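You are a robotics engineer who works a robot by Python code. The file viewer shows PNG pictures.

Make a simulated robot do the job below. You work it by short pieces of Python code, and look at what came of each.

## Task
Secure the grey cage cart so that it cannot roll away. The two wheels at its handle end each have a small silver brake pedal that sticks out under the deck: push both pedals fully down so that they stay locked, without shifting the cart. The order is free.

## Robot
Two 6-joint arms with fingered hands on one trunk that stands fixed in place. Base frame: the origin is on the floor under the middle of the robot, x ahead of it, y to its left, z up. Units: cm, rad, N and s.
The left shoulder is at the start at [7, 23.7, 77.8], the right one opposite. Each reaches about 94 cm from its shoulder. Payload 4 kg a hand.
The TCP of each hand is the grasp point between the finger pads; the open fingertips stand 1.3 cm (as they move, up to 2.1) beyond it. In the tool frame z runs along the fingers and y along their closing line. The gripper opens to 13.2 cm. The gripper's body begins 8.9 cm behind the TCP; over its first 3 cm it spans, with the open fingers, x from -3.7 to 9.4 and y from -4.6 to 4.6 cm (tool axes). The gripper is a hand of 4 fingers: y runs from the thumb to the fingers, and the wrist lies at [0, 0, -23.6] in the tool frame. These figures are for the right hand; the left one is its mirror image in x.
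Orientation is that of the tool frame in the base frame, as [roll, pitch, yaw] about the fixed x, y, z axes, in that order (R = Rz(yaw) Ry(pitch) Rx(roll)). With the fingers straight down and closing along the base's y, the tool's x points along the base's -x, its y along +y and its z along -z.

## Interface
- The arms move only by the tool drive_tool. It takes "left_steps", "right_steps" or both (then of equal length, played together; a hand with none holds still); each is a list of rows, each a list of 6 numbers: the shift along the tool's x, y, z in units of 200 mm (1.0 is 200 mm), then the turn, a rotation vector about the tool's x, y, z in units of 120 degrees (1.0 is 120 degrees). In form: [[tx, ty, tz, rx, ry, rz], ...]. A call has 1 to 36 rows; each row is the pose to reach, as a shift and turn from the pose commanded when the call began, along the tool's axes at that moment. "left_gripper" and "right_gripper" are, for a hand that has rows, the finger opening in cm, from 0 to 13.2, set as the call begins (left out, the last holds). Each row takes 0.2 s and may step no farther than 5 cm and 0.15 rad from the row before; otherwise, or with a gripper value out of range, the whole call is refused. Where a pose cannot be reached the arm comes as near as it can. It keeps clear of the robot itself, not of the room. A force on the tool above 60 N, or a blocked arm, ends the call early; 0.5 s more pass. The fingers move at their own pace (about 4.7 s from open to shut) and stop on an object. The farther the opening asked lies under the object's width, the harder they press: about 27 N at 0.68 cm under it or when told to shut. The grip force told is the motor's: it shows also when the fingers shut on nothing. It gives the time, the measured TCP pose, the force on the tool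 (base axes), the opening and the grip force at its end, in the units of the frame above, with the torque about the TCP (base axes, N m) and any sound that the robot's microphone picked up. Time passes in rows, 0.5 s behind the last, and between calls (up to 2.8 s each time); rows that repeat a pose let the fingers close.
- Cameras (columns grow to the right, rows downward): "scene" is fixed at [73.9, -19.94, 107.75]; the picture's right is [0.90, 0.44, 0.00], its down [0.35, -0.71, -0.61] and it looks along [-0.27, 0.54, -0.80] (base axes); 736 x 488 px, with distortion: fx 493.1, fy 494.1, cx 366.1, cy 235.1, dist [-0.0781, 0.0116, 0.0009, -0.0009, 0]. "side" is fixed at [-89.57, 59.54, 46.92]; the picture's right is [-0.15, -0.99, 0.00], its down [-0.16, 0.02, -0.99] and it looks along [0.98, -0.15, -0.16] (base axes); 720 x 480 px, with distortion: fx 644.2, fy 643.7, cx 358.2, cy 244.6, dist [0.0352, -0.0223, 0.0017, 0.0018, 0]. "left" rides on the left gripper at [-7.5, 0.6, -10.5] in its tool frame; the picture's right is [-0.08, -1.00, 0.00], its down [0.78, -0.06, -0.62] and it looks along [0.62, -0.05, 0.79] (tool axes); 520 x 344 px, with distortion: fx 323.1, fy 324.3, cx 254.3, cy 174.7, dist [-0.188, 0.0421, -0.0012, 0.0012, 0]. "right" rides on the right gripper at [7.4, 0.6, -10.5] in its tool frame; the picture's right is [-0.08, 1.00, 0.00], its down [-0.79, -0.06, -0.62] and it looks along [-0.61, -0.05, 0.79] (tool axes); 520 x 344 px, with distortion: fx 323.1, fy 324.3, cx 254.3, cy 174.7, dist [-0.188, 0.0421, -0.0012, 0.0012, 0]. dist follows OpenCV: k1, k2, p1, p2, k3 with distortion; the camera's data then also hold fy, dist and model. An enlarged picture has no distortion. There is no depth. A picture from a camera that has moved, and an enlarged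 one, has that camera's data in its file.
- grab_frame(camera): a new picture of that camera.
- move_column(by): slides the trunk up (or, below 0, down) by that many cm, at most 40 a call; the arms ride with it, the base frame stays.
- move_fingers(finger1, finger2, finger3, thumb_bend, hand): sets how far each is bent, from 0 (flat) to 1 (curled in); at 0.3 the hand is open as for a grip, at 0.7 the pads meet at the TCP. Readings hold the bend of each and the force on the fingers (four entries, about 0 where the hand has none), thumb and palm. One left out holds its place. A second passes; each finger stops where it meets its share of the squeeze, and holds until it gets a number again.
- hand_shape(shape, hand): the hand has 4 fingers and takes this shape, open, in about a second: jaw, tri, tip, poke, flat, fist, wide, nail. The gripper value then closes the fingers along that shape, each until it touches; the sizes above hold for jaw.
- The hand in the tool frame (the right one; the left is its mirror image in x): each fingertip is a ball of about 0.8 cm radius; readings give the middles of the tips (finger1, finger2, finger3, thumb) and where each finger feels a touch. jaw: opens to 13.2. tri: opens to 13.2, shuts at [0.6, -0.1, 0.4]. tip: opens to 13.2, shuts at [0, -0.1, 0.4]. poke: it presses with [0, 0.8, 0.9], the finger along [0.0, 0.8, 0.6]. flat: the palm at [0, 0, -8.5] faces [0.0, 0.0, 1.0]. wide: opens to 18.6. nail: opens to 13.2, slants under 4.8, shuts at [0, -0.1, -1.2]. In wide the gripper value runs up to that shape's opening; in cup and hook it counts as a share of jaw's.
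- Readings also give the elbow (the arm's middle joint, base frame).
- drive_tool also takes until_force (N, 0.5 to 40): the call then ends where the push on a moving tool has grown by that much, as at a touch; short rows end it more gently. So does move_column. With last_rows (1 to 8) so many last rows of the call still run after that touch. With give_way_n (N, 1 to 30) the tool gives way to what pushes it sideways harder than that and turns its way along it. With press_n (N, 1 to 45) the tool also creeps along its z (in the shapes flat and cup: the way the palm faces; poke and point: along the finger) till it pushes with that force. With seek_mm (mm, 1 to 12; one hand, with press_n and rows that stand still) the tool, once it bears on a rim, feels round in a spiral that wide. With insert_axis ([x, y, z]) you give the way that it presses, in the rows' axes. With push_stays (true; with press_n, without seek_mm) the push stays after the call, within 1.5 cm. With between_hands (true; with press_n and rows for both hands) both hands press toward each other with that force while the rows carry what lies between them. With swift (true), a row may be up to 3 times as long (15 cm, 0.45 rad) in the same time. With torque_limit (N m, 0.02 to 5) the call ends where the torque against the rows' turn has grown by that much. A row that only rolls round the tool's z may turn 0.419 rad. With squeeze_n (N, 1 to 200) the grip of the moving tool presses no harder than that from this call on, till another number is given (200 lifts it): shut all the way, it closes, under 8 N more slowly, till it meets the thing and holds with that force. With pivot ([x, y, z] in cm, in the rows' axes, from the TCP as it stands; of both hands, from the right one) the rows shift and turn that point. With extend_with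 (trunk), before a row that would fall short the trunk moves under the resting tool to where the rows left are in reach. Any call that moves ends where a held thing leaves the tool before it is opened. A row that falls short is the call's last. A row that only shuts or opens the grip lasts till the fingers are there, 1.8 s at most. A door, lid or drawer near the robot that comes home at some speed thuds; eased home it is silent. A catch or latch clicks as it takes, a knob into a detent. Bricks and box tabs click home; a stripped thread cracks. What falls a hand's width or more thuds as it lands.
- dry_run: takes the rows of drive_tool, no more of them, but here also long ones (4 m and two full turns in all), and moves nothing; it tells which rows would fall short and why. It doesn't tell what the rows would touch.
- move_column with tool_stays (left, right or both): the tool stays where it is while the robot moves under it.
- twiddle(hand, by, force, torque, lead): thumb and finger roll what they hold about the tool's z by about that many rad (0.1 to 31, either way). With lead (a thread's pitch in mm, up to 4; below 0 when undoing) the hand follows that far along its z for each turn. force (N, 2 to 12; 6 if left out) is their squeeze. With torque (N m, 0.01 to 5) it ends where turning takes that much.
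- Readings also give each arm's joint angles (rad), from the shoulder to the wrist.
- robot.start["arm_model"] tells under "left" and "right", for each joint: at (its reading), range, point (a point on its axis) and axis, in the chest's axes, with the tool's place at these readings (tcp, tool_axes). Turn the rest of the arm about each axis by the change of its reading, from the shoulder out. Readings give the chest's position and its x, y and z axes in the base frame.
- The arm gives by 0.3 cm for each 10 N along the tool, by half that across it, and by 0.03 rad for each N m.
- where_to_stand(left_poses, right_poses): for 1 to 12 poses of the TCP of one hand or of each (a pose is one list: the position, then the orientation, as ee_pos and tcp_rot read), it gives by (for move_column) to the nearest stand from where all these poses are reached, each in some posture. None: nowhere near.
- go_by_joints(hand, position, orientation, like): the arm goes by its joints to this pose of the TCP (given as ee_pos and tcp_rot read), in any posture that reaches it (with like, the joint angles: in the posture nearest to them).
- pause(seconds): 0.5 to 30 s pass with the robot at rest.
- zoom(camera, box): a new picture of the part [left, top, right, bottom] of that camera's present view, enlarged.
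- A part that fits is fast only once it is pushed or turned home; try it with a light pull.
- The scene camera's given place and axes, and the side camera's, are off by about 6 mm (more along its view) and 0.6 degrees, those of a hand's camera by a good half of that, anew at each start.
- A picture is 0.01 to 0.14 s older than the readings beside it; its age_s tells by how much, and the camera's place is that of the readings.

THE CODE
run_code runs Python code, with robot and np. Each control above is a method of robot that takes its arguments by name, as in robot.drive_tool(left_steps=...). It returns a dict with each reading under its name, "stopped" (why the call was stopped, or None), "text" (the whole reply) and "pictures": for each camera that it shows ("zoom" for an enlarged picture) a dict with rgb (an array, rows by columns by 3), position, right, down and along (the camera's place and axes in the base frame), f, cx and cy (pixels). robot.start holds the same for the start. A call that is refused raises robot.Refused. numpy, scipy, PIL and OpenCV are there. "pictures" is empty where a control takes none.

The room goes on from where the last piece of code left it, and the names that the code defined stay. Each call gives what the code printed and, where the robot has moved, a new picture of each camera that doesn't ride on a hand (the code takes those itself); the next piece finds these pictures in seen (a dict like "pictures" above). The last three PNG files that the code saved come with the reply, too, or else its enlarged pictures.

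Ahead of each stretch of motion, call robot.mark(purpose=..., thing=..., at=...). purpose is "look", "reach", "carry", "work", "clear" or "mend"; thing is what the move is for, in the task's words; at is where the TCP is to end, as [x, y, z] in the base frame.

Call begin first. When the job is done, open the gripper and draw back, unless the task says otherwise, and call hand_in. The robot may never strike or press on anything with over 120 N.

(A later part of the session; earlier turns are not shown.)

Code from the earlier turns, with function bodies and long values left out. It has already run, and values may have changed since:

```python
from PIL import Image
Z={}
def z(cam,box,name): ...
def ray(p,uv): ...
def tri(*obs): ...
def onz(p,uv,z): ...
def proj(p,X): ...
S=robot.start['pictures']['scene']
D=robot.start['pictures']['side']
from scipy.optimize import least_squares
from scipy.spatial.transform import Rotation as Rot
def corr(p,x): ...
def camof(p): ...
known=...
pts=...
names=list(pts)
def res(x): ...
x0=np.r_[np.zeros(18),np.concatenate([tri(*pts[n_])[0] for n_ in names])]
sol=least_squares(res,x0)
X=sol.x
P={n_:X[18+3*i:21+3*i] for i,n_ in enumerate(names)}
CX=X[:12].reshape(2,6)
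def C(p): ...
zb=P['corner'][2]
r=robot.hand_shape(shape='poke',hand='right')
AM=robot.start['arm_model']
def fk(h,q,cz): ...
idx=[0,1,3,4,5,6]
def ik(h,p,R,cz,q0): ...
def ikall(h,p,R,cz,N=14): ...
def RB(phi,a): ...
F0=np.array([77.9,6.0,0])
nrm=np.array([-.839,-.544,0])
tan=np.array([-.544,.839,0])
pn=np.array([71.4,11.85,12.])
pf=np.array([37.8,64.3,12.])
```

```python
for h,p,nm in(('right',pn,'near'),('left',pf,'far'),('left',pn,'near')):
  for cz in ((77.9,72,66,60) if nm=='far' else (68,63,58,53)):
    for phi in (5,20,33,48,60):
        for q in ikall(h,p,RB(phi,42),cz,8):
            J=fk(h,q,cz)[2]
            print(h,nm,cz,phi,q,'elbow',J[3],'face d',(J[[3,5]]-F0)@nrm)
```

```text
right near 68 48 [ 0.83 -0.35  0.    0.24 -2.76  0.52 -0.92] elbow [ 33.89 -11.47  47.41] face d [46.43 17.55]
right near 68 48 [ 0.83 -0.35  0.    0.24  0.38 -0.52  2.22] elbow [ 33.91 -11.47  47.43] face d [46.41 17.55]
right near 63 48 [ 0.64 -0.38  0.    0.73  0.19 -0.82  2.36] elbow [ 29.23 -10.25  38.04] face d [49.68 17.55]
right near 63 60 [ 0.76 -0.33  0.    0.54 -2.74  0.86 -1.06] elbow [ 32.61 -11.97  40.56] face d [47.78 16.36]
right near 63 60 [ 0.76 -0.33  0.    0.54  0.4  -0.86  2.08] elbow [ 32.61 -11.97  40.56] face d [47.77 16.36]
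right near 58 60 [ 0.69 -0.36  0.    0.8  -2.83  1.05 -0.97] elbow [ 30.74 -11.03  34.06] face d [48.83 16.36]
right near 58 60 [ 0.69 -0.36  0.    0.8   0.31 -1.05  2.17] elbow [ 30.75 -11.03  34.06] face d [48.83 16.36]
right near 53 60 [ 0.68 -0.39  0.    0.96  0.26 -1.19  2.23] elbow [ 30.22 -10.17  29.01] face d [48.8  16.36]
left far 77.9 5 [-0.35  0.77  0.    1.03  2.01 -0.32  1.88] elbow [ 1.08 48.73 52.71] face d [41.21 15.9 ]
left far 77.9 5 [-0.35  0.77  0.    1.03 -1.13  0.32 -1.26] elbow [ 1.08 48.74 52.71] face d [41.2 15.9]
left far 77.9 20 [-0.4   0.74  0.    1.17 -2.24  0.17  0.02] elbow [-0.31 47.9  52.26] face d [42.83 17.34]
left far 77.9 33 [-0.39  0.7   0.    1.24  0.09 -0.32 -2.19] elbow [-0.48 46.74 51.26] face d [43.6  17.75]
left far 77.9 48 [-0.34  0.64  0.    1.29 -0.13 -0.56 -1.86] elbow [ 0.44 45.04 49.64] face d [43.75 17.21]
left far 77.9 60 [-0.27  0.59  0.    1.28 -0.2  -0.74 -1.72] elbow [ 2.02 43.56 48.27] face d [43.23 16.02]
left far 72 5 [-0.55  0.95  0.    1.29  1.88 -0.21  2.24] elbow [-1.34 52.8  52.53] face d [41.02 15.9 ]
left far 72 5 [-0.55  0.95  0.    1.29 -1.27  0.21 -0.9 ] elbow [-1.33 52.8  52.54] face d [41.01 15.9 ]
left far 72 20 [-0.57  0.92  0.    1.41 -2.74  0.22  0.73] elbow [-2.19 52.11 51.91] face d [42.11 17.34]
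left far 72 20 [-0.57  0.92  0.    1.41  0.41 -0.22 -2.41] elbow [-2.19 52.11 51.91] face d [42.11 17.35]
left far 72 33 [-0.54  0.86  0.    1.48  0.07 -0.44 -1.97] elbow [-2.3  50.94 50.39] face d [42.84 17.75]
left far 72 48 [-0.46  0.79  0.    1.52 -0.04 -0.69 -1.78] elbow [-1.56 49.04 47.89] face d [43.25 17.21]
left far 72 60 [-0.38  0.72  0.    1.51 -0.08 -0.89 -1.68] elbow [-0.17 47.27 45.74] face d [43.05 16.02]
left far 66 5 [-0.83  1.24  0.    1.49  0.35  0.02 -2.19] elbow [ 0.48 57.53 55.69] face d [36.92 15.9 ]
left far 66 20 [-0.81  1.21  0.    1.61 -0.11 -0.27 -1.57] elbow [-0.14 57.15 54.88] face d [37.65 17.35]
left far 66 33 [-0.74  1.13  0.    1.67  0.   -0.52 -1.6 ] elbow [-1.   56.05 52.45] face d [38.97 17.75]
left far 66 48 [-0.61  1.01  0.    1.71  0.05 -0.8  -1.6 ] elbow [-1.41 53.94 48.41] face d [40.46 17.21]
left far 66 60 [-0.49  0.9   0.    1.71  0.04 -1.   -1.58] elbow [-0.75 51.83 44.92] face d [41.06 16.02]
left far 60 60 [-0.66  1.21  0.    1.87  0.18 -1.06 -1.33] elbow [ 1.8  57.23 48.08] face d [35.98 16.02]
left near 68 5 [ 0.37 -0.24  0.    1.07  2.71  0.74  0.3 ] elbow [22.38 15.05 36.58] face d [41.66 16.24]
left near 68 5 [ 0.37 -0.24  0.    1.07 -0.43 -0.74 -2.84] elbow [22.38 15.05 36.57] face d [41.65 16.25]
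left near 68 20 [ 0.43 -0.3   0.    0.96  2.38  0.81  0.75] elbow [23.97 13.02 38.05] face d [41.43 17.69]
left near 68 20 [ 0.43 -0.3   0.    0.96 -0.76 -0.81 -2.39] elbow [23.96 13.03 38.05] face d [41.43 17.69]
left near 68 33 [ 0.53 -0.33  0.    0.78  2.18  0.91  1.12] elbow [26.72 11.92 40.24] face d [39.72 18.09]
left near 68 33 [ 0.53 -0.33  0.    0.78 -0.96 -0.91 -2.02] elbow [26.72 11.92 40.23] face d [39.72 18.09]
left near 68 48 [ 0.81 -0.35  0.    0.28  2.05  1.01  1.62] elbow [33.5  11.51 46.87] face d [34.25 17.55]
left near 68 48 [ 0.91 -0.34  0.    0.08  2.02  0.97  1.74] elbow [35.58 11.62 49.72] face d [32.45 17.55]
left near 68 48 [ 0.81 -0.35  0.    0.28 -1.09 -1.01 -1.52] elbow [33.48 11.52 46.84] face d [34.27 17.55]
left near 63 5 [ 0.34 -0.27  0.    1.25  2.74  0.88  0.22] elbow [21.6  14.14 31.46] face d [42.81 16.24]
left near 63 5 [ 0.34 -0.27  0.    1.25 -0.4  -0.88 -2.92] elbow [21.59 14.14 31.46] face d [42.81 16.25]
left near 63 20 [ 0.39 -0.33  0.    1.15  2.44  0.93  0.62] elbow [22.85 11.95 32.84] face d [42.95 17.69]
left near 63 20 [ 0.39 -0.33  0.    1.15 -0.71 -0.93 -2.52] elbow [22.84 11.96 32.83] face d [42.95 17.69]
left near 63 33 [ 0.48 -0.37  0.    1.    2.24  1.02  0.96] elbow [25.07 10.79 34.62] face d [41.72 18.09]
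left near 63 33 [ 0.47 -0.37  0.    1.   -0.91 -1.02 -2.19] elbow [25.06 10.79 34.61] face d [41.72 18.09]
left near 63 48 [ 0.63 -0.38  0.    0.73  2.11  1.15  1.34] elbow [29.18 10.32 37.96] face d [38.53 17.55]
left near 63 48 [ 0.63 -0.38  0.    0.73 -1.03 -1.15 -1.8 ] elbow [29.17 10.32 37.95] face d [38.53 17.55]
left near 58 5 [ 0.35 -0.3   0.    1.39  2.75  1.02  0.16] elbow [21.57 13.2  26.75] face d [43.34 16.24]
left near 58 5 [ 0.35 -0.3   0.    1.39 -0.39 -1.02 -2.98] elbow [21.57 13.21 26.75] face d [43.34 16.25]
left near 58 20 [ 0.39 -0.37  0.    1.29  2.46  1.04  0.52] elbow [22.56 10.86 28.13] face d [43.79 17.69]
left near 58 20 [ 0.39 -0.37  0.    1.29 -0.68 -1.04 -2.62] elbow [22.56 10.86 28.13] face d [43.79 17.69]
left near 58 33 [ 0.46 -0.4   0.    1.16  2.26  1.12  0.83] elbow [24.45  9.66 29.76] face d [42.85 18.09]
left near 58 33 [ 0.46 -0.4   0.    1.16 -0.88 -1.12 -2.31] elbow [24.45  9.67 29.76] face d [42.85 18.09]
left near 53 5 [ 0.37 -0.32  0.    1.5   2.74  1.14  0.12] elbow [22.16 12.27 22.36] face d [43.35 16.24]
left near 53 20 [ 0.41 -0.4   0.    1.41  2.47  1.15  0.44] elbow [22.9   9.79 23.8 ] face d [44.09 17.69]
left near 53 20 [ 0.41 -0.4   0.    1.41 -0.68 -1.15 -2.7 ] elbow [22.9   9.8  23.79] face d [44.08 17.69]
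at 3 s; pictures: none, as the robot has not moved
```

```python
def eul(R):return list(Rot.from_matrix(R).as_euler('xyz'))
def RE(e):return Rot.from_euler('xyz',e).as_matrix()
def rows(p0,R0,poses):
    out=[];prev=np.zeros(3)
    for p,R in poses:
        rv=Rot.from_matrix(R0.T@R).as_rotvec();a=np.linalg.norm(rv)
        if a>1e-6:
            alt=rv/a*(a-2*np.pi)
            if np.linalg.norm(alt-prev)<np.linalg.norm(rv-prev):rv=alt
        prev=rv
        out.append([float(v) for v in np.r_[R0.T@(np.array(p)-p0)/20,rv/np.radians(120)]])
    return out
def cartd(p):
    v=np.array(p)-F0;a=v@nrm;b=v@tan
    da=max(a,0,-120-a);db=max(-b,b-82,0);dz=max(13.2-p[2],0)
    return np.sqrt(da*da+db*db+dz*dz)
def spheres(h,q,cz):
    p,R,J=fk(h,q,cz);sx=1 if h=='right' else -1
    L=[([0,0,.44],.9),([0,-1.6,-.9],1.1),([0,-2.9,-4.2],1.3),([2.3,7.3,-4.7],1.3),([-2.3,7.3,-4.7],1.3),([2.3,4.3,-2.6],1.2),([-2.3,4.3,-2.6],1.2),([0,0,-11.5],5.5),([sx*7.4,.6,-10.5],3),([0,0,-18],4),([0,0,-23.6],5)]
    out=[(p+R@np.array(c),r) for c,r in L]
    out+=[(J[3]+(J[5]-J[3])*s,8) for s in (0,.3,.55,.75)]
    return out
def clear(h,q,cz):
    d=[cartd(c)-r for c,r in spheres(h,q,cz)];return round(min(d),1),int(np.argmin(d))
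RL=RB(46,42)
mf=np.array([.664,.748,0]);mn=np.array([.902,.432,0])
preL=np.array([37.8,64.3,0])-1.5*mf+[0,0,15.0]
q0=np.array(AM['left']['at'])
q1,e=ik('left',preL,RL,77.9,[-0.34,0.64,0,1.29,-0.13,-0.56,-1.86]);print(q1,e)
N=34
def ease(N,k=4):
    w=np.minimum(np.minimum(np.arange(1,N+1),np.arange(N,0,-1))/k,1);return np.cumsum(w)/w.sum()
pl=np.array(r['left_ee_pos']);Rl=RE(r['left_tcp_rot']);pp,RR=pl,Rl
for s in ease(N,3):
    q=q0+(q1-q0)*s;p,R,J=fk('left',q,77.9)
    print(round(s,2),p,R[:,2],clear('left',q,77.9),round(np.linalg.norm(p-pp),1),round(Rot.from_matrix(RR.T@R).magnitude(),3));pp,RR=p,R
RRt=RB(53,42)
print(robot.where_to_stand(right_poses=[list(pn+[-1.3,-.7,3])+eul(RRt),list(pn)+eul(RRt),list(pn+[.6,.3,-5])+eul(RRt)])['text'])
```

```text
[-0.45  0.71  0.    1.45 -0.1  -0.62 -1.81] 9.660725570876292e-11
0.01 [27.26 85.03 34.98] [-0.01  0.01 -1.  ] (np.float64(3.2), 14) 0.5 0.039
0.03 [26.99 84.92 34.09] [-0.03  0.02 -1.  ] (np.float64(3.0), 14) 0.9 0.079
0.06 [26.61 84.75 32.8 ] [-0.05  0.05 -1.  ] (np.float64(2.8), 14) 1.4 0.119
0.09 [26.28 84.56 31.55] [-0.07  0.08 -0.99] (np.float64(2.5), 8) 1.3 0.12
0.12 [26.   84.36 30.35] [-0.08  0.1  -0.99] (np.float64(1.6), 8) 1.2 0.12
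0.16 [25.77 84.14 29.2 ] [-0.1   0.13 -0.99] (np.float64(0.8), 8) 1.2 0.121
0.19 [25.6  83.89 28.1 ] [-0.11  0.16 -0.98] (np.float64(0.0), 8) 1.1 0.122
0.22 [25.48 83.62 27.04] [-0.12  0.18 -0.98] (np.float64(-0.6), 8) 1.1 0.122
0.25 [25.42 83.32 26.03] [-0.12  0.21 -0.97] (np.float64(-1.0), 8) 1.1 0.123
0.28 [25.42 82.99 25.05] [-0.12  0.24 -0.96] (np.float64(-0.4), 8) 1.0 0.123
0.31 [25.47 82.63 24.12] [-0.12  0.26 -0.96] (np.float64(0.2), 10) 1.0 0.123
0.34 [25.59 82.23 23.22] [-0.11  0.29 -0.95] (np.float64(0.0), 10) 1.0 0.124
0.38 [25.76 81.8  22.37] [-0.11  0.31 -0.94] (np.float64(0.0), 10) 1.0 0.124
0.41 [25.98 81.32 21.56] [-0.1   0.34 -0.94] (np.float64(0.3), 10) 1.0 0.124
0.44 [26.26 80.8  20.79] [-0.08  0.36 -0.93] (np.float64(-0.1), 4) 1.0 0.124
0.47 [26.58 80.23 20.06] [-0.07  0.38 -0.92] (np.float64(-1.3), 4) 1.0 0.124
0.5 [26.96 79.62 19.37] [-0.05  0.4  -0.91] (np.float64(-0.5), 4) 1.0 0.124
0.53 [27.38 78.96 18.72] [-0.02  0.42 -0.91] (np.float64(-1.3), 3) 1.0 0.124
0.56 [27.84 78.25 18.12] [-0.    0.44 -0.9 ] (np.float64(-1.3), 3) 1.0 0.123
0.59 [28.35 77.49 17.56] [ 0.02  0.45 -0.89] (np.float64(-1.3), 3) 1.1 0.123
0.62 [28.89 76.67 17.05] [ 0.05  0.47 -0.88] (np.float64(-0.8), 3) 1.1 0.123
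0.66 [29.46 75.81 16.58] [ 0.08  0.48 -0.87] (np.float64(-0.2), 5) 1.1 0.123
0.69 [30.06 74.89 16.17] [ 0.11  0.49 -0.86] (np.float64(0.4), 5) 1.2 0.122
0.72 [30.69 73.92 15.8 ] [ 0.14  0.5  -0.86] (np.float64(1.0), 5) 1.2 0.122
0.75 [31.33 72.91 15.49] [ 0.18  0.5  -0.85] (np.float64(1.6), 0) 1.2 0.121
0.78 [32.   71.84 15.23] [ 0.21  0.51 -0.84] (np.float64(1.5), 1) 1.3 0.121
0.81 [32.68 70.73 15.03] [ 0.25  0.51 -0.82] (np.float64(1.4), 1) 1.3 0.12
0.84 [33.36 69.57 14.88] [ 0.28  0.51 -0.81] (np.float64(1.3), 1) 1.4 0.12
0.88 [34.06 68.37 14.79] [ 0.32  0.51 -0.8 ] (np.float64(1.3), 1) 1.4 0.119
0.91 [34.75 67.12 14.75] [ 0.36  0.5  -0.79] (np.float64(1.4), 1) 1.4 0.119
0.94 [35.44 65.84 14.78] [ 0.39  0.5  -0.77] (np.float64(1.4), 1) 1.5 0.118
0.97 [36.13 64.53 14.86] [ 0.43  0.49 -0.76] (np.float64(1.5), 1) 1.5 0.118
0.99 [36.58 63.63 14.95] [ 0.45  0.48 -0.75] (np.float64(1.6), 1) 1.0 0.078
1.0 [36.8  63.18 15.  ] [ 0.46  0.48 -0.74] (np.float64(1.7), 1) 0.5 0.039
by: None
at 3 s; pictures: scene, side
```

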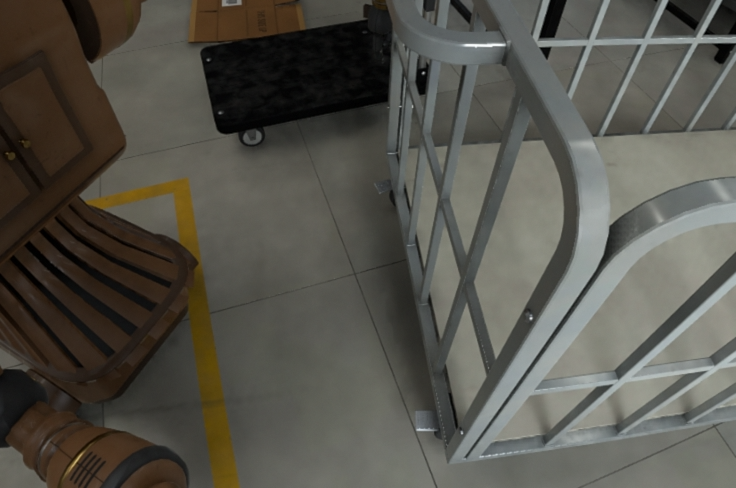

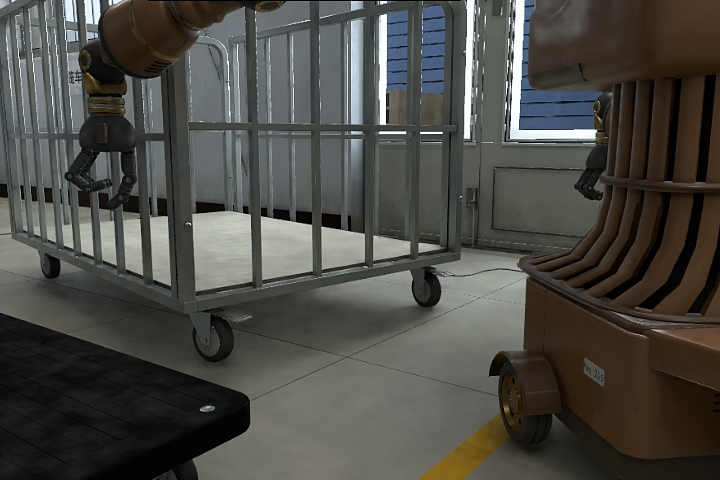

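```python
def wts(h,R,p):
    ps=[list(p+[-1.3,-.7,3])+eul(R),list(p)+eul(R),list(p+[.5,.25,-4.5])+eul(R)]
    return robot.where_to_stand(**{h+'_poses':[[float(v) for v in a] for a in ps]})['by']
for a in (35,42,50):
    print('right',a,[(phi,wts('right',RB(phi,a),pn)) for phi in (45,55,60,65,70,80,90)])
    print('left',a,[(phi,wts('left',RB(phi,a),pn)) for phi in (-10,0,10,18,26,33)])
print(wts('left',RL,pf))
```

```text
right 35 [(45, None), (55, None), (60, None), (65, None), (70, None), (80, None), (90, None)]
left 35 [(-10, None), (0, None), (10, None), (18, None), (26, None), (33, None)]
right 42 [(45, None), (55, None), (60, None), (65, None), (70, None), (80, None), (90, None)]
left 42 [(-10, None), (0, None), (10, None), (18, None), (26, None), (33, None)]
right 50 [(45, None), (55, None), (60, None), (65, None), (70, None), (80, None), (90, None)]
left 50 [(-10, None), (0, None), (10, None), (18, None), (26, None), (33, None)]
-10.0
at 3 s; pictures: scene, side
```

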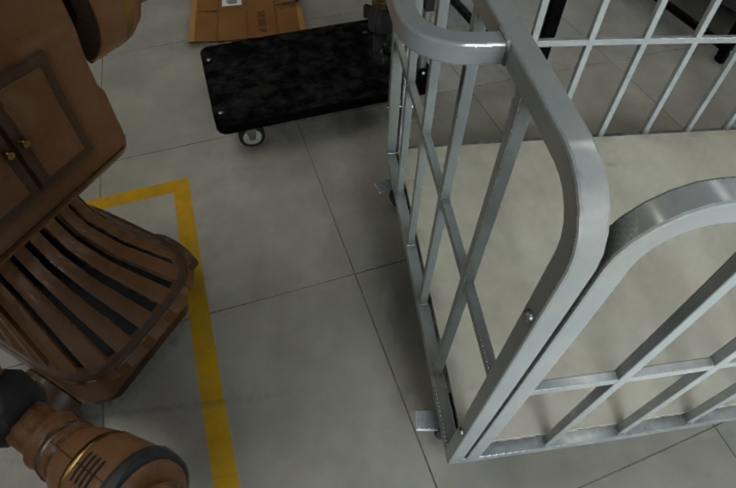

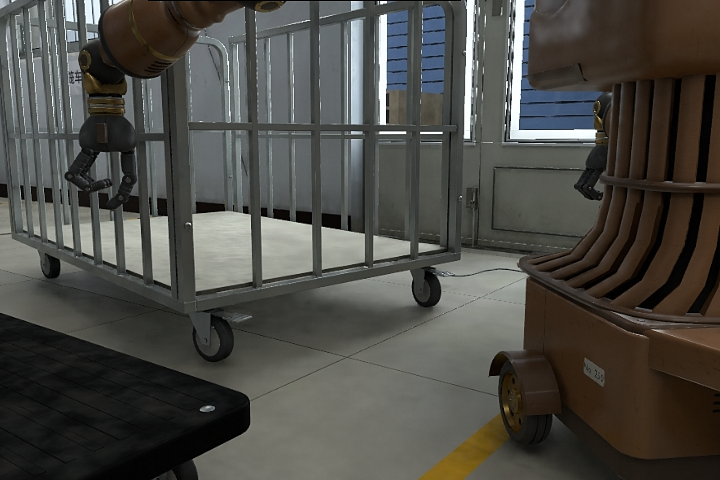

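```python
pr=np.array(r['right_ee_pos']);Rr=RE(r['right_tcp_rot'])
def jpath(h,qa,qb,cz,N):
    return [fk(h,qa+(qb-qa)*s,cz)[:2] for s in np.linspace(0,1,N+1)[1:]]
qr0=np.array(AM['right']['at'])
for phi,a,dz in ((60,42,16),(80,50,16),(90,55,20)):
    qb,e=ik('right',pn+[0,0,dz],RB(phi,a),77.9,[0.76,-0.33,0,0.54,0.4,-0.86,2.08])
    print(qb,e)
    print(robot.dry_run(right_steps=rows(pr,Rr,jpath('right',qr0,qb,77.9,30)))['text'])
for zz in (15,12,8):
    qb,e=ik('left',np.array([37.8,64.3,zz]),RL,77.9,q1)
    print(qb,robot.dry_run(left_steps=rows(pl,Rl,jpath('left',q0,qb,77.9,30)))['text'])
for phi,a,dz in ((20,42,12),(0,42,12),(-15,45,12)):
    qb,e=ik('left',pn+[0,0,dz],RB(phi,a),77.9,[0.42,-0.31,0,1.0,-0.75,-0.85,-2.4])
    print(qb,e,robot.dry_run(left_steps=rows(pl,Rl,jpath('left',q0,qb,77.9,30)))['text'])
```

```text
[ 0.74 -0.34  0.    0.61  0.37 -0.91  2.1 ] 3.973118498060476e-14
right hand would fall short: row 24, 25, 26, 27, 28, 29, 30 (row 24: the arm would meet the robot's body; short by 0.4 cm and 0.035 rad; no clear posture reaches the last pose from here; with extend_with the robot looks for a place from which the rows are in reach)
right fingertips at the last pose, as now bent (base frame): [[71.8, 8.3, 29.8], [69.8, 9.4, 29.3], [67.8, 10.6, 29.8], [71.3, 11.9, 27.7]]
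[ 0.96 -0.26  0.    0.18  0.82 -0.92  1.51] 1.6919824937528456
every row is in reach
right fingertips at the last pose, as now bent (base frame): [[71.7, 8.1, 30.2], [69.5, 8.7, 29.5], [67.2, 9.1, 30.0], [70.2, 11.7, 28.3]]
[ 1.01 -0.23  0.    0.18  0.9  -1.08  1.39] 2.470255608794326
every row is in reach
right fingertips at the last pose, as now bent (base frame): [[71.7, 8.2, 34.1], [69.5, 8.5, 33.4], [67.2, 8.5, 33.9], [69.7, 11.6, 32.5]]
[-0.41  0.72  0.    1.41 -0.07 -0.6  -1.86] every row is in reach
left fingertips at the last pose, as now bent (base frame): [[34.0, 63.7, 16.8], [35.6, 62.1, 16.8], [37.3, 60.5, 16.8], [37.9, 64.5, 14.7]]
[-0.35  0.65  0.    1.28 -0.11 -0.52 -1.89] every row is in reach
left fingertips at the last pose, as now bent (base frame): [[34.0, 63.7, 13.8], [35.6, 62.1, 13.8], [37.3, 60.5, 13.8], [37.9, 64.5, 11.7]]
[-0.25  0.57  0.    1.09 -0.2  -0.41 -1.9 ] every row is in reach
left fingertips at the last pose, as now bent (base frame): [[34.0, 63.7, 9.8], [35.6, 62.1, 9.8], [37.3, 60.5, 9.8], [37.9, 64.5, 7.7]]
[ 0.41 -0.31  0.    1.05 -0.73 -0.86 -2.45] 1.9015646880226307e-14 left hand would fall short: row 28, 29, 30 (row 28: the arm would meet the robot's body; short by 2.5 cm and 0.087 rad; the last pose is in reach with the trunk moved by 10.0 cm; with extend_with the robot looks for a place from which the rows are in reach)
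left fingertips at the last pose, as now bent (base frame): [[67.8, 13.0, 25.8], [68.6, 10.8, 25.8], [69.3, 8.7, 25.8], [71.6, 12.0, 23.7]]
[ 0.35 -0.23  0.    1.17 -0.31 -0.8  -3.  ] 0.1902466804317978 left hand would fall short: row 29, 30 (row 29: the arm would meet the robot's body; short by 1.1 cm and 0.052 rad; the last pose is in reach with the trunk moved by 10.0 cm; with extend_with the robot looks for a place from which the rows are in reach)
left fingertips at the last pose, as now bent (base frame): [[68.4, 14.1, 25.7], [68.4, 11.8, 25.7], [68.4, 9.5, 25.7], [71.7, 11.8, 23.7]]
[ 0.34 -0.25  0.    1.1  -0.39 -0.65 -3.  ] 4.990021625561586 left hand would fall short: row 29, 30 (row 29: the arm would meet the robot's body; short by 2.4 cm and 0.14 rad; the last pose is in reach with the trunk moved by 10.0 cm; with extend_with the robot looks for a place from which the rows are in reach)
left fingertips at the last pose, as now bent (base frame): [[69.1, 13.3, 24.7], [69.0, 11.0, 24.6], [68.9, 8.7, 24.5], [72.5, 11.0, 22.9]]
at 3 s; pictures: scene, side
```

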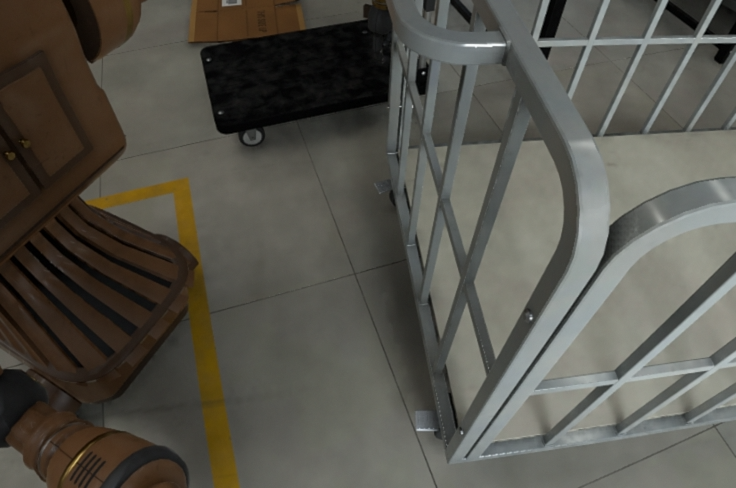

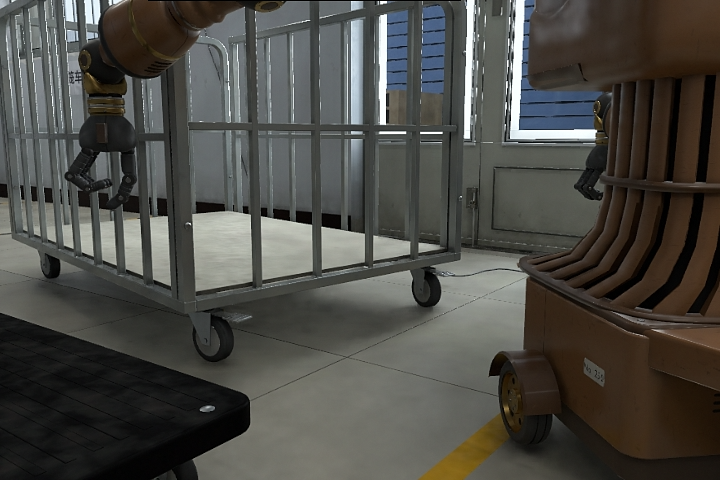

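```python
def okq(h,qb):
    qa,p,R=(qr0,pr,Rr) if h=='right' else (q0,pl,Rl)
    t=robot.dry_run(**{h+'_steps':rows(p,R,jpath(h,qa,np.array(qb),77.9,12))})['text']
    return t.startswith('every row'),t
for pitch in (.3,.45,.6,.7,.8,.9,1.0):
    lo,hi=0,.40
    for k in range(5):
        m=(lo+hi)/2
        if okq('right',[pitch,-m,0,.7,0,-1.0,-1.57])[0]:lo=m
        else:hi=m
    print(pitch,lo,hi)
```

```text
0.3 0.15000000000000002 0.16250000000000003
0.45 0.2 0.21250000000000002
0.6 0.25 0.2625
0.7 0.275 0.28750000000000003
0.8 0.30000000000000004 0.31250000000000006
0.9 0.32500000000000007 0.3375
1.0 0.3375 0.35000000000000003
at 3 s; pictures: scene, side
```

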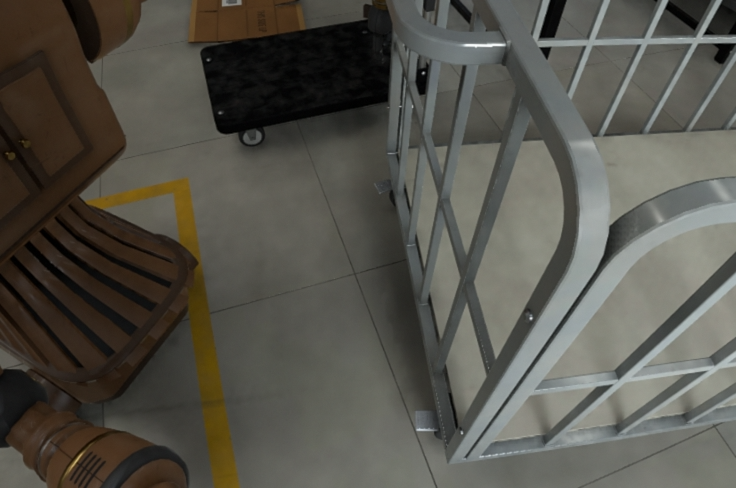

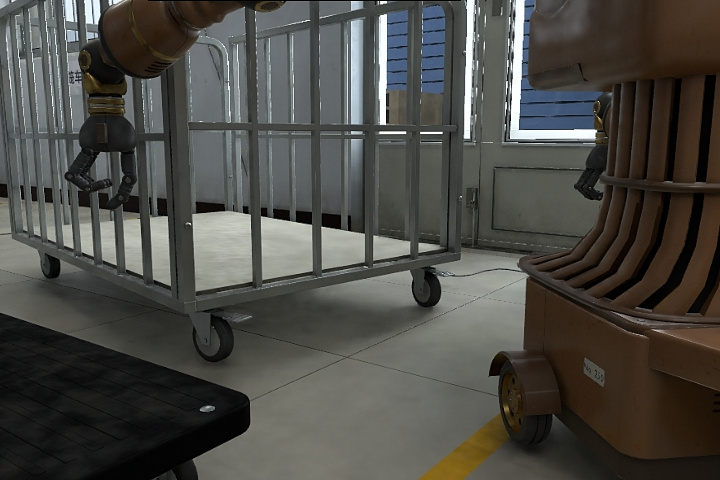

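```python
lim=lambda p:np.interp(p,[0,.3,.45,.6,.7,.8,.9,1.0],[.05,.155,.205,.255,.28,.305,.33,.34])
def ik3(h,w,cz):
    def f(x):return fk(h,[x[0],x[1],0,x[2],0,0,0],cz)[2][5]-w
    s=least_squares(f,[.6,-.2,.7],bounds=([-1,-.6,.17],[2,1,2.4]));return s.x,np.linalg.norm(s.fun)
top=pn+[-.3,-.15,1.5];bot=pn+[.5,.25,-4.5]
for h,phis in (('left',(-20,-10,0,5,10,15)),('right',(65,75,85))):
    for a in (28,35,42,50):
        for phi in phis:
            zt=RB(phi,a)[:,2];best=None
            sh=np.array([7,23.7 if h=='left' else -23.7]);wb=bot-23.6*zt
            hh=np.linalg.norm(wb[:2]-sh)
            for L in (69.3,):
                if L<hh:continue
                cz=wb[2]+np.sqrt(L*L-hh*hh)
                xs=[ik3(h,p-23.6*zt,cz) for p in (top,bot)]
                print(h,a,phi,'cz %.1f'%cz,[ (x,round(float(lim(x[0])+x[1]),3),round(float(e),2)) for x,e in xs],'wrist d %.1f'%cartd(wb))
```

```text
left 28 -20 cz 70.4 [(array([ 0.52, -0.14,  0.94]), 0.086, 0.0), (array([ 0.66, -0.12,  0.52]), 0.154, 0.0)] wrist d 8.4
left 28 -10 cz 70.7 [(array([ 0.51, -0.17,  0.94]), 0.051, 0.0), (array([ 0.65, -0.14,  0.52]), 0.124, 0.0)] wrist d 9.8
left 28 0 cz 70.4 [(array([ 0.51, -0.21,  0.94]), 0.018, 0.0), (array([ 0.65, -0.17,  0.52]), 0.095, 0.0)] wrist d 11.0
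left 28 5 cz 70.1 [(array([ 0.51, -0.22,  0.94]), 0.003, 0.0), (array([ 0.66, -0.19,  0.52]), 0.081, 0.0)] wrist d 11.5
left 28 10 cz 69.6 [(array([ 0.52, -0.24,  0.94]), -0.011, 0.0), (array([ 0.66, -0.2 ,  0.52]), 0.068, 0.0)] wrist d 11.9
left 28 15 cz 69.0 [(array([ 0.53, -0.26,  0.93]), -0.024, 0.0), (array([ 0.67, -0.22,  0.52]), 0.055, 0.0)] wrist d 12.3
left 35 -20 cz 71.9 [(array([ 0.45, -0.13,  0.96]), 0.078, 0.0), (array([ 0.61, -0.1 ,  0.52]), 0.153, 0.0)] wrist d 9.9
left 35 -10 cz 72.2 [(array([ 0.44, -0.17,  0.96]), 0.034, 0.0), (array([ 0.6 , -0.14,  0.52]), 0.116, 0.0)] wrist d 11.6
left 35 0 cz 71.9 [(array([ 0.44, -0.21,  0.96]), -0.007, 0.0), (array([ 0.6 , -0.17,  0.52]), 0.08, 0.0)] wrist d 13.1
left 35 5 cz 71.5 [(array([ 0.44, -0.23,  0.96]), -0.026, 0.0), (array([ 0.6 , -0.19,  0.52]), 0.063, 0.0)] wrist d 13.7
left 35 10 cz 71.0 [(array([ 0.45, -0.25,  0.95]), -0.044, 0.0), (array([ 0.61, -0.21,  0.52]), 0.047, 0.0)] wrist d 14.2
left 35 15 cz 70.3 [(array([ 0.46, -0.27,  0.95]), -0.06, 0.0), (array([ 0.61, -0.23,  0.52]), 0.032, 0.0)] wrist d 14.6
left 42 -20 cz 72.6 [(array([ 0.39, -0.11,  0.98]), 0.071, 0.0), (array([ 0.56, -0.09,  0.52]), 0.149, 0.0)] wrist d 11.2
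left 42 -10 cz 72.9 [(array([ 0.38, -0.16,  0.98]), 0.02, 0.0), (array([ 0.55, -0.13,  0.52]), 0.105, 0.0)] wrist d 13.3
left 42 0 cz 72.5 [(array([ 0.38, -0.21,  0.98]), -0.028, 0.0), (array([ 0.55, -0.17,  0.52]), 0.064, 0.0)] wrist d 15.0
left 42 5 cz 72.1 [(array([ 0.38, -0.23,  0.97]), -0.051, 0.0), (array([ 0.55, -0.19,  0.52]), 0.044, 0.0)] wrist d 15.7
left 42 10 cz 71.5 [(array([ 0.39, -0.26,  0.97]), -0.072, 0.0), (array([ 0.56, -0.22,  0.52]), 0.026, 0.0)] wrist d 16.3
left 42 15 cz 70.8 [(array([ 0.4 , -0.28,  0.96]), -0.091, 0.0), (array([ 0.57, -0.24,  0.52]), 0.008, 0.0)] wrist d 16.7
left 50 -20 cz 72.4 [(array([ 0.34, -0.1 ,  0.99]), 0.066, 0.0), (array([ 0.51, -0.08,  0.52]), 0.146, 0.0)] wrist d 12.6
left 50 -10 cz 72.8 [(array([ 0.32, -0.16,  0.99]), 0.007, 0.0), (array([ 0.5 , -0.13,  0.52]), 0.096, 0.0)] wrist d 14.9
left 50 0 cz 72.4 [(array([ 0.32, -0.21,  0.99]), -0.049, 0.0), (array([ 0.5 , -0.17,  0.52]), 0.048, 0.0)] wrist d 16.9
left 50 5 cz 72.0 [(array([ 0.33, -0.24,  0.98]), -0.075, 0.0), (array([ 0.5 , -0.2 ,  0.52]), 0.025, 0.0)] wrist d 17.7
left 50 10 cz 71.3 [(array([ 0.33, -0.27,  0.98]), -0.099, 0.0), (array([ 0.51, -0.22,  0.52]), 0.004, 0.0)] wrist d 18.4
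left 50 15 cz 70.5 [(array([ 0.35, -0.29,  0.97]), -0.122, 0.0), (array([ 0.52, -0.24,  0.52]), -0.016, 0.0)] wrist d 18.9
right 28 65 cz 51.0 [(array([ 0.86, -0.43,  0.82]), -0.104, 0.0), (array([ 0.94, -0.39,  0.52]), -0.06, 0.0)] wrist d 11.1
right 28 75 cz 46.4 [(array([ 0.97, -0.41,  0.78]), -0.071, 0.0), (array([ 1.02, -0.38,  0.51]), -0.043, 0.0)] wrist d 9.9
right 28 85 cz 38.4 [(array([ 1.13, -0.39,  0.71]), -0.052, 0.0), (array([ 1.15, -0.38,  0.51]), -0.037, 0.0)] wrist d 8.5
right 35 65 cz 54.2 [(array([ 0.78, -0.39,  0.85]), -0.092, 0.0), (array([ 0.87, -0.36,  0.52]), -0.035, 0.0)] wrist d 13.2
right 35 75 cz 49.6 [(array([ 0.88, -0.37,  0.82]), -0.047, 0.0), (array([ 0.95, -0.35,  0.52]), -0.01, 0.0)] wrist d 11.8
right 35 85 cz 42.5 [(array([ 1.03, -0.36,  0.76]), -0.017, 0.0), (array([ 1.07, -0.34,  0.51]), 0.001, 0.0)] wrist d 10.3
right 42 65 cz 55.9 [(array([ 0.71, -0.36,  0.88]), -0.076, 0.0), (array([ 0.82, -0.33,  0.52]), -0.016, 0.0)] wrist d 15.1
right 42 75 cz 51.2 [(array([ 0.81, -0.34,  0.85]), -0.028, 0.0), (array([ 0.9 , -0.31,  0.52]), 0.019, 0.0)] wrist d 13.6
right 42 85 cz 44.1 [(array([ 0.96, -0.32,  0.79]), 0.014, 0.0), (array([ 1.02, -0.3 ,  0.51]), 0.037, 0.0)] wrist d 12.1
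right 50 65 cz 56.5 [(array([ 0.65, -0.32,  0.9 ]), -0.057, 0.0), (array([ 0.77, -0.29,  0.52]), 0.005, 0.0)] wrist d 17.1
right 50 75 cz 51.6 [(array([ 0.76, -0.3 ,  0.87]), -0.006, 0.0), (array([ 0.86, -0.28,  0.52]), 0.044, 0.0)] wrist d 15.6
right 50 85 cz 44.5 [(array([ 0.91, -0.29,  0.81]), 0.046, 0.0), (array([ 0.98, -0.27,  0.51]), 0.07, 0.0)] wrist d 14.1
at 3 s; pictures: none, as the robot has not moved
```

```python
def bez(Ps,s):
    Ps=[np.array(p,float) for p in Ps]
    while len(Ps)>1:Ps=[a+(b-a)*s for a,b in zip(Ps,Ps[1:])]
    return Ps[0]
def check(h,poses,q,cz,p_,R_):
    for p,R in poses:
        qn,e=ik(h,p,R,cz,q)
        print(p,qn,'e%.2f'%e,'dq%.2f'%np.abs(qn-q).max(),'clr %.1f #%d'%clear(h,qn,cz),'%.1f %.3f'%(np.linalg.norm(p-p_),Rot.from_matrix(R_.T@R).magnitude()));q=qn;p_,R_=p,R
    return q
ss=ease(32,3)
path1=[(bez([pl,[18,77,31],[24,60,21],preL],s),fk('left',q0+(q1-q0)*s,77.9)[1]) for s in ss]
check('left',path1,q0,77.9,pl,Rl)
rw=rows(pl,Rl,path1)
print(np.array(rw)[-10:])
print(robot.dry_run(left_steps=rw)['text'])
```

```text
[27.16 84.83 35.24] [-0.3   1.38  0.    0.79  1.64 -1.22  0.71] e0.00 dq0.07 clr 3.3 #14 0.4 0.041
[26.57 84.26 34.93] [-0.51  1.46  0.    0.86  1.8  -1.12  0.67] e0.00 dq0.21 clr 3.3 #14 0.9 0.084
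[25.78 83.37 34.44] [-0.78  1.57  0.    0.92  2.02 -0.99  0.57] e0.39 dq0.27 clr 2.7 #14 1.3 0.127
[25.08 82.43 33.91] [-0.79  1.57  0.    0.96  1.96 -0.98  0.5 ] e0.99 dq0.06 clr 1.4 #8 1.3 0.128
[24.49 81.45 33.36] [-0.8   1.57  0.    1.01  1.9  -0.97  0.45] e1.54 dq0.06 clr 0.1 #8 1.3 0.129
[23.98 80.44 32.77] [-0.81  1.57  0.    1.06  1.84 -0.96  0.4 ] e2.03 dq0.07 clr -1.2 #8 1.3 0.129
[23.58 79.4  32.16] [-0.82  1.57  0.    1.11  1.76 -0.95  0.36] e2.46 dq0.07 clr -2.0 #8 1.3 0.130
[23.26 78.35 31.52] [-0.84  1.57  0.    1.17  1.68 -0.93  0.34] e2.81 dq0.08 clr -0.9 #10 1.3 0.131
[23.03 77.27 30.86] [-0.85  1.57  0.    1.23  1.59 -0.92  0.32] e3.06 dq0.09 clr -1.1 #10 1.3 0.131
[22.89 76.19 30.18] [-0.87  1.57  0.    1.3   1.5  -0.9   0.31] e3.20 dq0.10 clr -0.2 #10 1.3 0.131
[22.84 75.11 29.49] [-0.89  1.57  0.    1.36  1.39 -0.89  0.31] e3.23 dq0.10 clr -0.8 #4 1.3 0.132
[22.87 74.03 28.77] [-0.91  1.57  0.    1.43  1.28 -0.87  0.31] e3.14 dq0.11 clr 0.4 #4 1.3 0.132
[22.98 72.97 28.04] [-0.94  1.57  0.    1.49  1.17 -0.86  0.31] e2.93 dq0.11 clr -0.2 #3 1.3 0.132
[23.17 71.92 27.3 ] [-0.97  1.57  0.    1.55  1.06 -0.85  0.3 ] e2.61 dq0.11 clr 0.8 #3 1.3 0.132
[23.44 70.9  26.56] [-0.99  1.57  0.    1.61  0.95 -0.83  0.29] e2.18 dq0.11 clr 2.0 #3 1.3 0.132
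[23.78 69.91 25.8 ] [-1.02  1.57  0.    1.65  0.85 -0.82  0.27] e1.66 dq0.10 clr 3.2 #3 1.3 0.132
[24.2  68.96 25.04] [-1.04  1.57  0.    1.69  0.75 -0.81  0.25] e1.07 dq0.10 clr 4.4 #3 1.3 0.132
[24.7  68.05 24.27] [-1.07  1.57  0.    1.72  0.66 -0.79  0.21] e0.41 dq0.09 clr 5.6 #3 1.3 0.132
[25.26 67.19 23.5 ] [-1.15  1.64  0.    1.75  0.57 -0.74  0.25] e0.24 dq0.09 clr 6.8 #3 1.3 0.131
[25.89 66.39 22.74] [-1.15  1.63  0.    1.77  0.49 -0.73  0.18] e1.02 dq0.08 clr 7.8 #5 1.3 0.131
[26.59 65.65 21.98] [-1.15  1.61  0.    1.78  0.42 -0.72  0.09] e1.83 dq0.08 clr 8.4 #5 1.3 0.131
[27.35 64.98 21.22] [-1.15  1.59  0.    1.79  0.35 -0.71  0.01] e2.65 dq0.09 clr 9.0 #5 1.3 0.130
[28.18 64.39 20.47] [-0.7   1.03  0.    1.73  0.26 -0.98 -0.73] e0.00 dq0.74 clr 8.6 #5 1.3 0.130
[29.06 63.88 19.73] [-0.67  0.97  0.    1.71  0.2  -0.97 -0.88] e0.00 dq0.15 clr 8.3 #1 1.3 0.129
[30.01 63.46 19.  ] [-0.64  0.92  0.    1.69  0.14 -0.94 -1.02] e0.00 dq0.14 clr 7.6 #1 1.3 0.129
[31.01 63.14 18.29] [-0.61  0.87  0.    1.66  0.09 -0.9  -1.16] e0.00 dq0.14 clr 6.8 #1 1.3 0.128
[32.07 62.91 17.59] [-0.58  0.83  0.    1.63  0.04 -0.86 -1.3 ] e0.00 dq0.14 clr 6.0 #1 1.3 0.127
[33.18 62.8  16.91] [-0.55  0.8   0.    1.6  -0.   -0.81 -1.43] e0.00 dq0.13 clr 5.0 #1 1.3 0.127
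[34.34 62.8  16.25] [-0.52  0.76  0.    1.55 -0.04 -0.75 -1.56] e0.00 dq0.13 clr 4.0 #1 1.3 0.126
[35.55 62.93 15.61] [-0.49  0.74  0.    1.51 -0.07 -0.68 -1.69] e0.00 dq0.13 clr 2.9 #1 1.4 0.126
[36.38 63.08 15.2 ] [-0.46  0.72  0.    1.47 -0.09 -0.64 -1.77] e0.00 dq0.08 clr 2.1 #1 0.9 0.083
[36.8  63.18 15.  ] [-0.45  0.71  0.    1.45 -0.1  -0.62 -1.81] e0.00 dq0.04 clr 1.7 #1 0.5 0.042
[[-0.04 -1.04  0.75 -0.16  0.34  1.32]
 [-0.08 -1.06  0.78 -0.17  0.37  1.37]
 [-0.13 -1.08  0.82 -0.19  0.39  1.43]
 [-0.18 -1.1   0.85 -0.2   0.43  1.48]
 [-0.23 -1.11  0.89 -0.21  0.46  1.53]
 [-0.29 -1.12  0.92 -0.22  0.5   1.58]
 [-0.34 -1.12  0.96 -0.24  0.55  1.62]
 [-0.4  -1.11  0.99 -0.25  0.6   1.66]
 [-0.45 -1.1   1.01 -0.26  0.63  1.69]
 [-0.47 -1.1   1.02 -0.26  0.65  1.7 ]]
left hand would fall short: row 3, 4, 5, 6, 7, 8, 9, 10, 11, 12, 13, 14, 15, 16, 17, 18, 19, 20, 21, 22 (row 3: the arm can't take that pose from this posture; short by 0.7 cm and 0.07 rad; another posture of the arm reaches the last pose; with extend_with the robot looks for a place from which the rows are in reach)
left fingertips at the last pose, as now bent (base frame): [[33.0, 62.6, 16.8], [34.6, 61.0, 16.8], [36.3, 59.4, 16.8], [36.9, 63.3, 14.7]]
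at 3 s; pictures: scene, side
```

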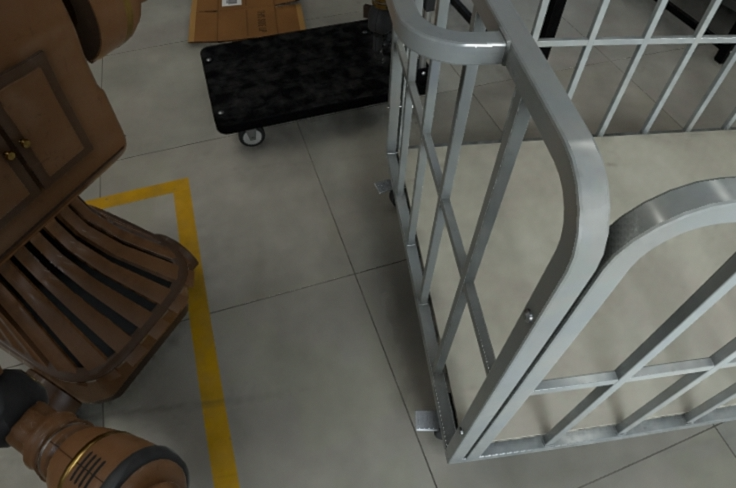

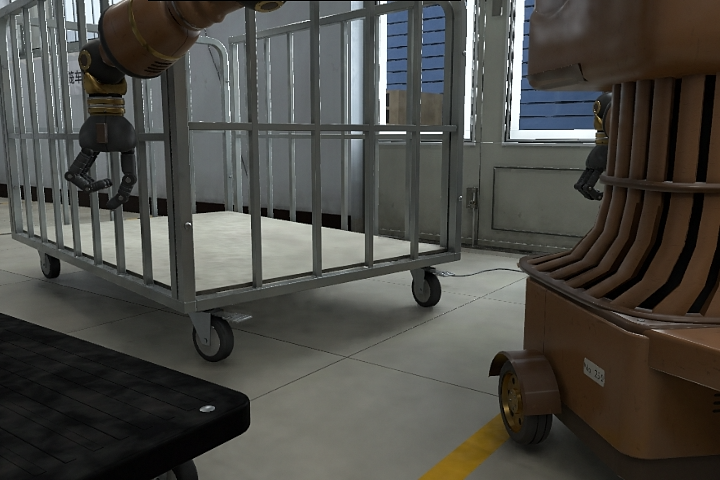

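```python
D0=np.array([-11.85,60.98,0]);dn=np.array([.68,-.733,0])
def dollyd(p):
    a=(np.array(p)-D0)@dn;return np.hypot(max(a-1,0),max(p[2]-16,0))
def cartsd(p):
    d=cartd(p)
    if d>0:return d
    v=np.array(p)-F0;return max(v@nrm,v@tan-82,-(v@tan))
def plan(h,qa,qb,cz,want,n=16):
    sg=np.linspace(0,1,n+1)
    def Q(x,s):
        a=np.zeros(7);b=np.zeros(7);a[idx]=x[:6];b[idx]=x[6:]
        return bez([qa,qa+(qb-qa)/3+a,qa+2*(qb-qa)/3+b,qb],s)
    def f(x):
        out=list(x*2.5)
        for s in sg[1:-1]:
            q=Q(x,s);sp=spheres(h,q,cz)
            out+=[max(0,want(s)-(cartsd(c)-r_)) for c,r_ in sp]+[max(0,6-(dollyd(c)-r_)) for c,r_ in sp]
            out.append(30*max(0,q[1]-1.35))
        return np.array(out)
    x=least_squares(f,np.zeros(12)).x;print(x)
    return lambda s:Q(x,s)
Q1=plan('left',q0,q1,77.9,lambda s:np.interp(s,[0,.2,.7,1],[3.3,6.5,6.5,1.7]))
path1=[fk('left',Q1(s),77.9)[:2] for s in ss]
check('left',path1,q0,77.9,pl,Rl)
rw=rows(pl,Rl,path1)
print(robot.dry_run(left_steps=rw)['text'])
```

```text
[-0.35  0.03 -0.27  0.28 -0.38  0.01  0.07 -0.2   0.33  0.38 -0.16  0.  ]
[26.46 84.92 34.8 ] [-0.25  1.35  0.    0.75  1.59 -1.26  0.7 ] e0.00 dq0.03 clr 3.6 #14 1.2 0.038
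[24.65 84.56 33.56] [-0.27  1.33  0.    0.75  1.57 -1.27  0.64] e0.00 dq0.06 clr 4.1 #14 2.2 0.075
[22.18 83.91 31.82] [-0.31  1.31  0.    0.76  1.54 -1.28  0.56] e0.00 dq0.08 clr 4.9 #14 3.1 0.113
[20.02 83.15 30.18] [-0.34  1.29  0.    0.77  1.5  -1.29  0.47] e0.00 dq0.08 clr 5.3 #8 2.8 0.113
[18.16 82.3  28.6 ] [-0.36  1.27  0.    0.78  1.47 -1.29  0.39] e0.00 dq0.08 clr 5.1 #8 2.6 0.114
[16.6  81.36 27.06] [-0.38  1.24  0.    0.8   1.44 -1.29  0.3 ] e0.00 dq0.08 clr 5.3 #8 2.4 0.115
[15.34 80.35 25.55] [-0.4   1.22  0.    0.82  1.4  -1.29  0.22] e0.00 dq0.08 clr 5.9 #8 2.2 0.117
[14.39 79.28 24.07] [-0.42  1.19  0.    0.85  1.36 -1.28  0.13] e0.00 dq0.08 clr 6.8 #8 2.1 0.119
[13.73 78.15 22.6 ] [-0.43  1.16  0.    0.88  1.32 -1.27  0.05] e0.00 dq0.08 clr 7.1 #10 2.0 0.122
[13.36 76.98 21.16] [-0.44  1.13  0.    0.91  1.28 -1.26 -0.04] e0.00 dq0.08 clr 6.8 #10 1.9 0.124
[13.29 75.78 19.76] [-0.44  1.11  0.    0.94  1.24 -1.25 -0.12] e0.00 dq0.08 clr 6.5 #10 1.9 0.127
[13.49 74.55 18.4 ] [-0.45  1.08  0.    0.98  1.19 -1.23 -0.2 ] e0.00 dq0.08 clr 6.4 #10 1.8 0.129
[13.98 73.31 17.11] [-0.45  1.05  0.    1.01  1.14 -1.21 -0.29] e0.00 dq0.08 clr 6.3 #10 1.9 0.132
[14.72 72.06 15.9 ] [-0.45  1.02  0.    1.05  1.1  -1.19 -0.37] e0.00 dq0.08 clr 6.4 #10 1.9 0.134
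[15.7  70.82 14.79] [-0.45  0.99  0.    1.09  1.04 -1.16 -0.46] e0.00 dq0.08 clr 6.7 #10 1.9 0.136
[16.91 69.6  13.81] [-0.44  0.97  0.    1.13  0.99 -1.14 -0.54] e0.00 dq0.08 clr 7.2 #10 2.0 0.138
[18.31 68.42 12.97] [-0.44  0.94  0.    1.16  0.94 -1.11 -0.63] e0.00 dq0.08 clr 7.8 #10 2.0 0.139
[19.88 67.29 12.29] [-0.44  0.91  0.    1.2   0.88 -1.08 -0.71] e0.00 dq0.08 clr 8.0 #3 2.1 0.140
[21.58 66.22 11.77] [-0.43  0.89  0.    1.24  0.82 -1.05 -0.8 ] e0.00 dq0.08 clr 8.2 #3 2.1 0.142
[23.37 65.24 11.43] [-0.43  0.86  0.    1.27  0.76 -1.02 -0.88] e0.00 dq0.08 clr 8.3 #3 2.1 0.143
[25.21 64.36 11.27] [-0.42  0.84  0.    1.31  0.69 -0.99 -0.97] e0.00 dq0.08 clr 7.9 #7 2.0 0.143
[27.05 63.58 11.27] [-0.42  0.82  0.    1.34  0.63 -0.95 -1.05] e0.00 dq0.08 clr 7.6 #7 2.0 0.144
[28.85 62.93 11.43] [-0.42  0.8   0.    1.37  0.56 -0.92 -1.14] e0.00 dq0.08 clr 7.1 #7 1.9 0.145
[30.56 62.42 11.74] [-0.41  0.78  0.    1.39  0.48 -0.88 -1.22] e0.00 dq0.08 clr 6.7 #7 1.8 0.147
[32.15 62.05 12.15] [-0.41  0.76  0.    1.41  0.41 -0.84 -1.31] e0.00 dq0.08 clr 6.3 #7 1.7 0.148
[33.56 61.83 12.64] [-0.41  0.75  0.    1.43  0.33 -0.81 -1.39] e0.00 dq0.08 clr 5.3 #1 1.5 0.150
[34.77 61.77 13.18] [-0.42  0.74  0.    1.45  0.25 -0.77 -1.48] e0.00 dq0.08 clr 4.3 #1 1.3 0.152
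[35.73 61.87 13.73] [-0.42  0.73  0.    1.46  0.17 -0.73 -1.56] e0.00 dq0.08 clr 3.4 #1 1.1 0.156
[36.41 62.13 14.24] [-0.43  0.72  0.    1.46  0.08 -0.69 -1.65] e0.00 dq0.09 clr 2.6 #1 0.9 0.160
[36.78 62.57 14.67] [-0.44  0.71  0.    1.46 -0.01 -0.65 -1.73] e0.00 dq0.09 clr 2.0 #1 0.7 0.165
[36.84 62.96 14.91] [-0.45  0.71  0.    1.45 -0.07 -0.63 -1.79] e0.00 dq0.06 clr 1.8 #1 0.5 0.114
[36.8  63.18 15.  ] [-0.45  0.71  0.    1.45 -0.1  -0.62 -1.81] e0.00 dq0.03 clr 1.7 #1 0.2 0.058
every row is in reach
left fingertips at the last pose, as now bent (base frame): [[33.0, 62.6, 16.8], [34.6, 61.0, 16.8], [36.3, 59.4, 16.8], [36.9, 63.3, 14.7]]
at 3 s; pictures: scene, side
```

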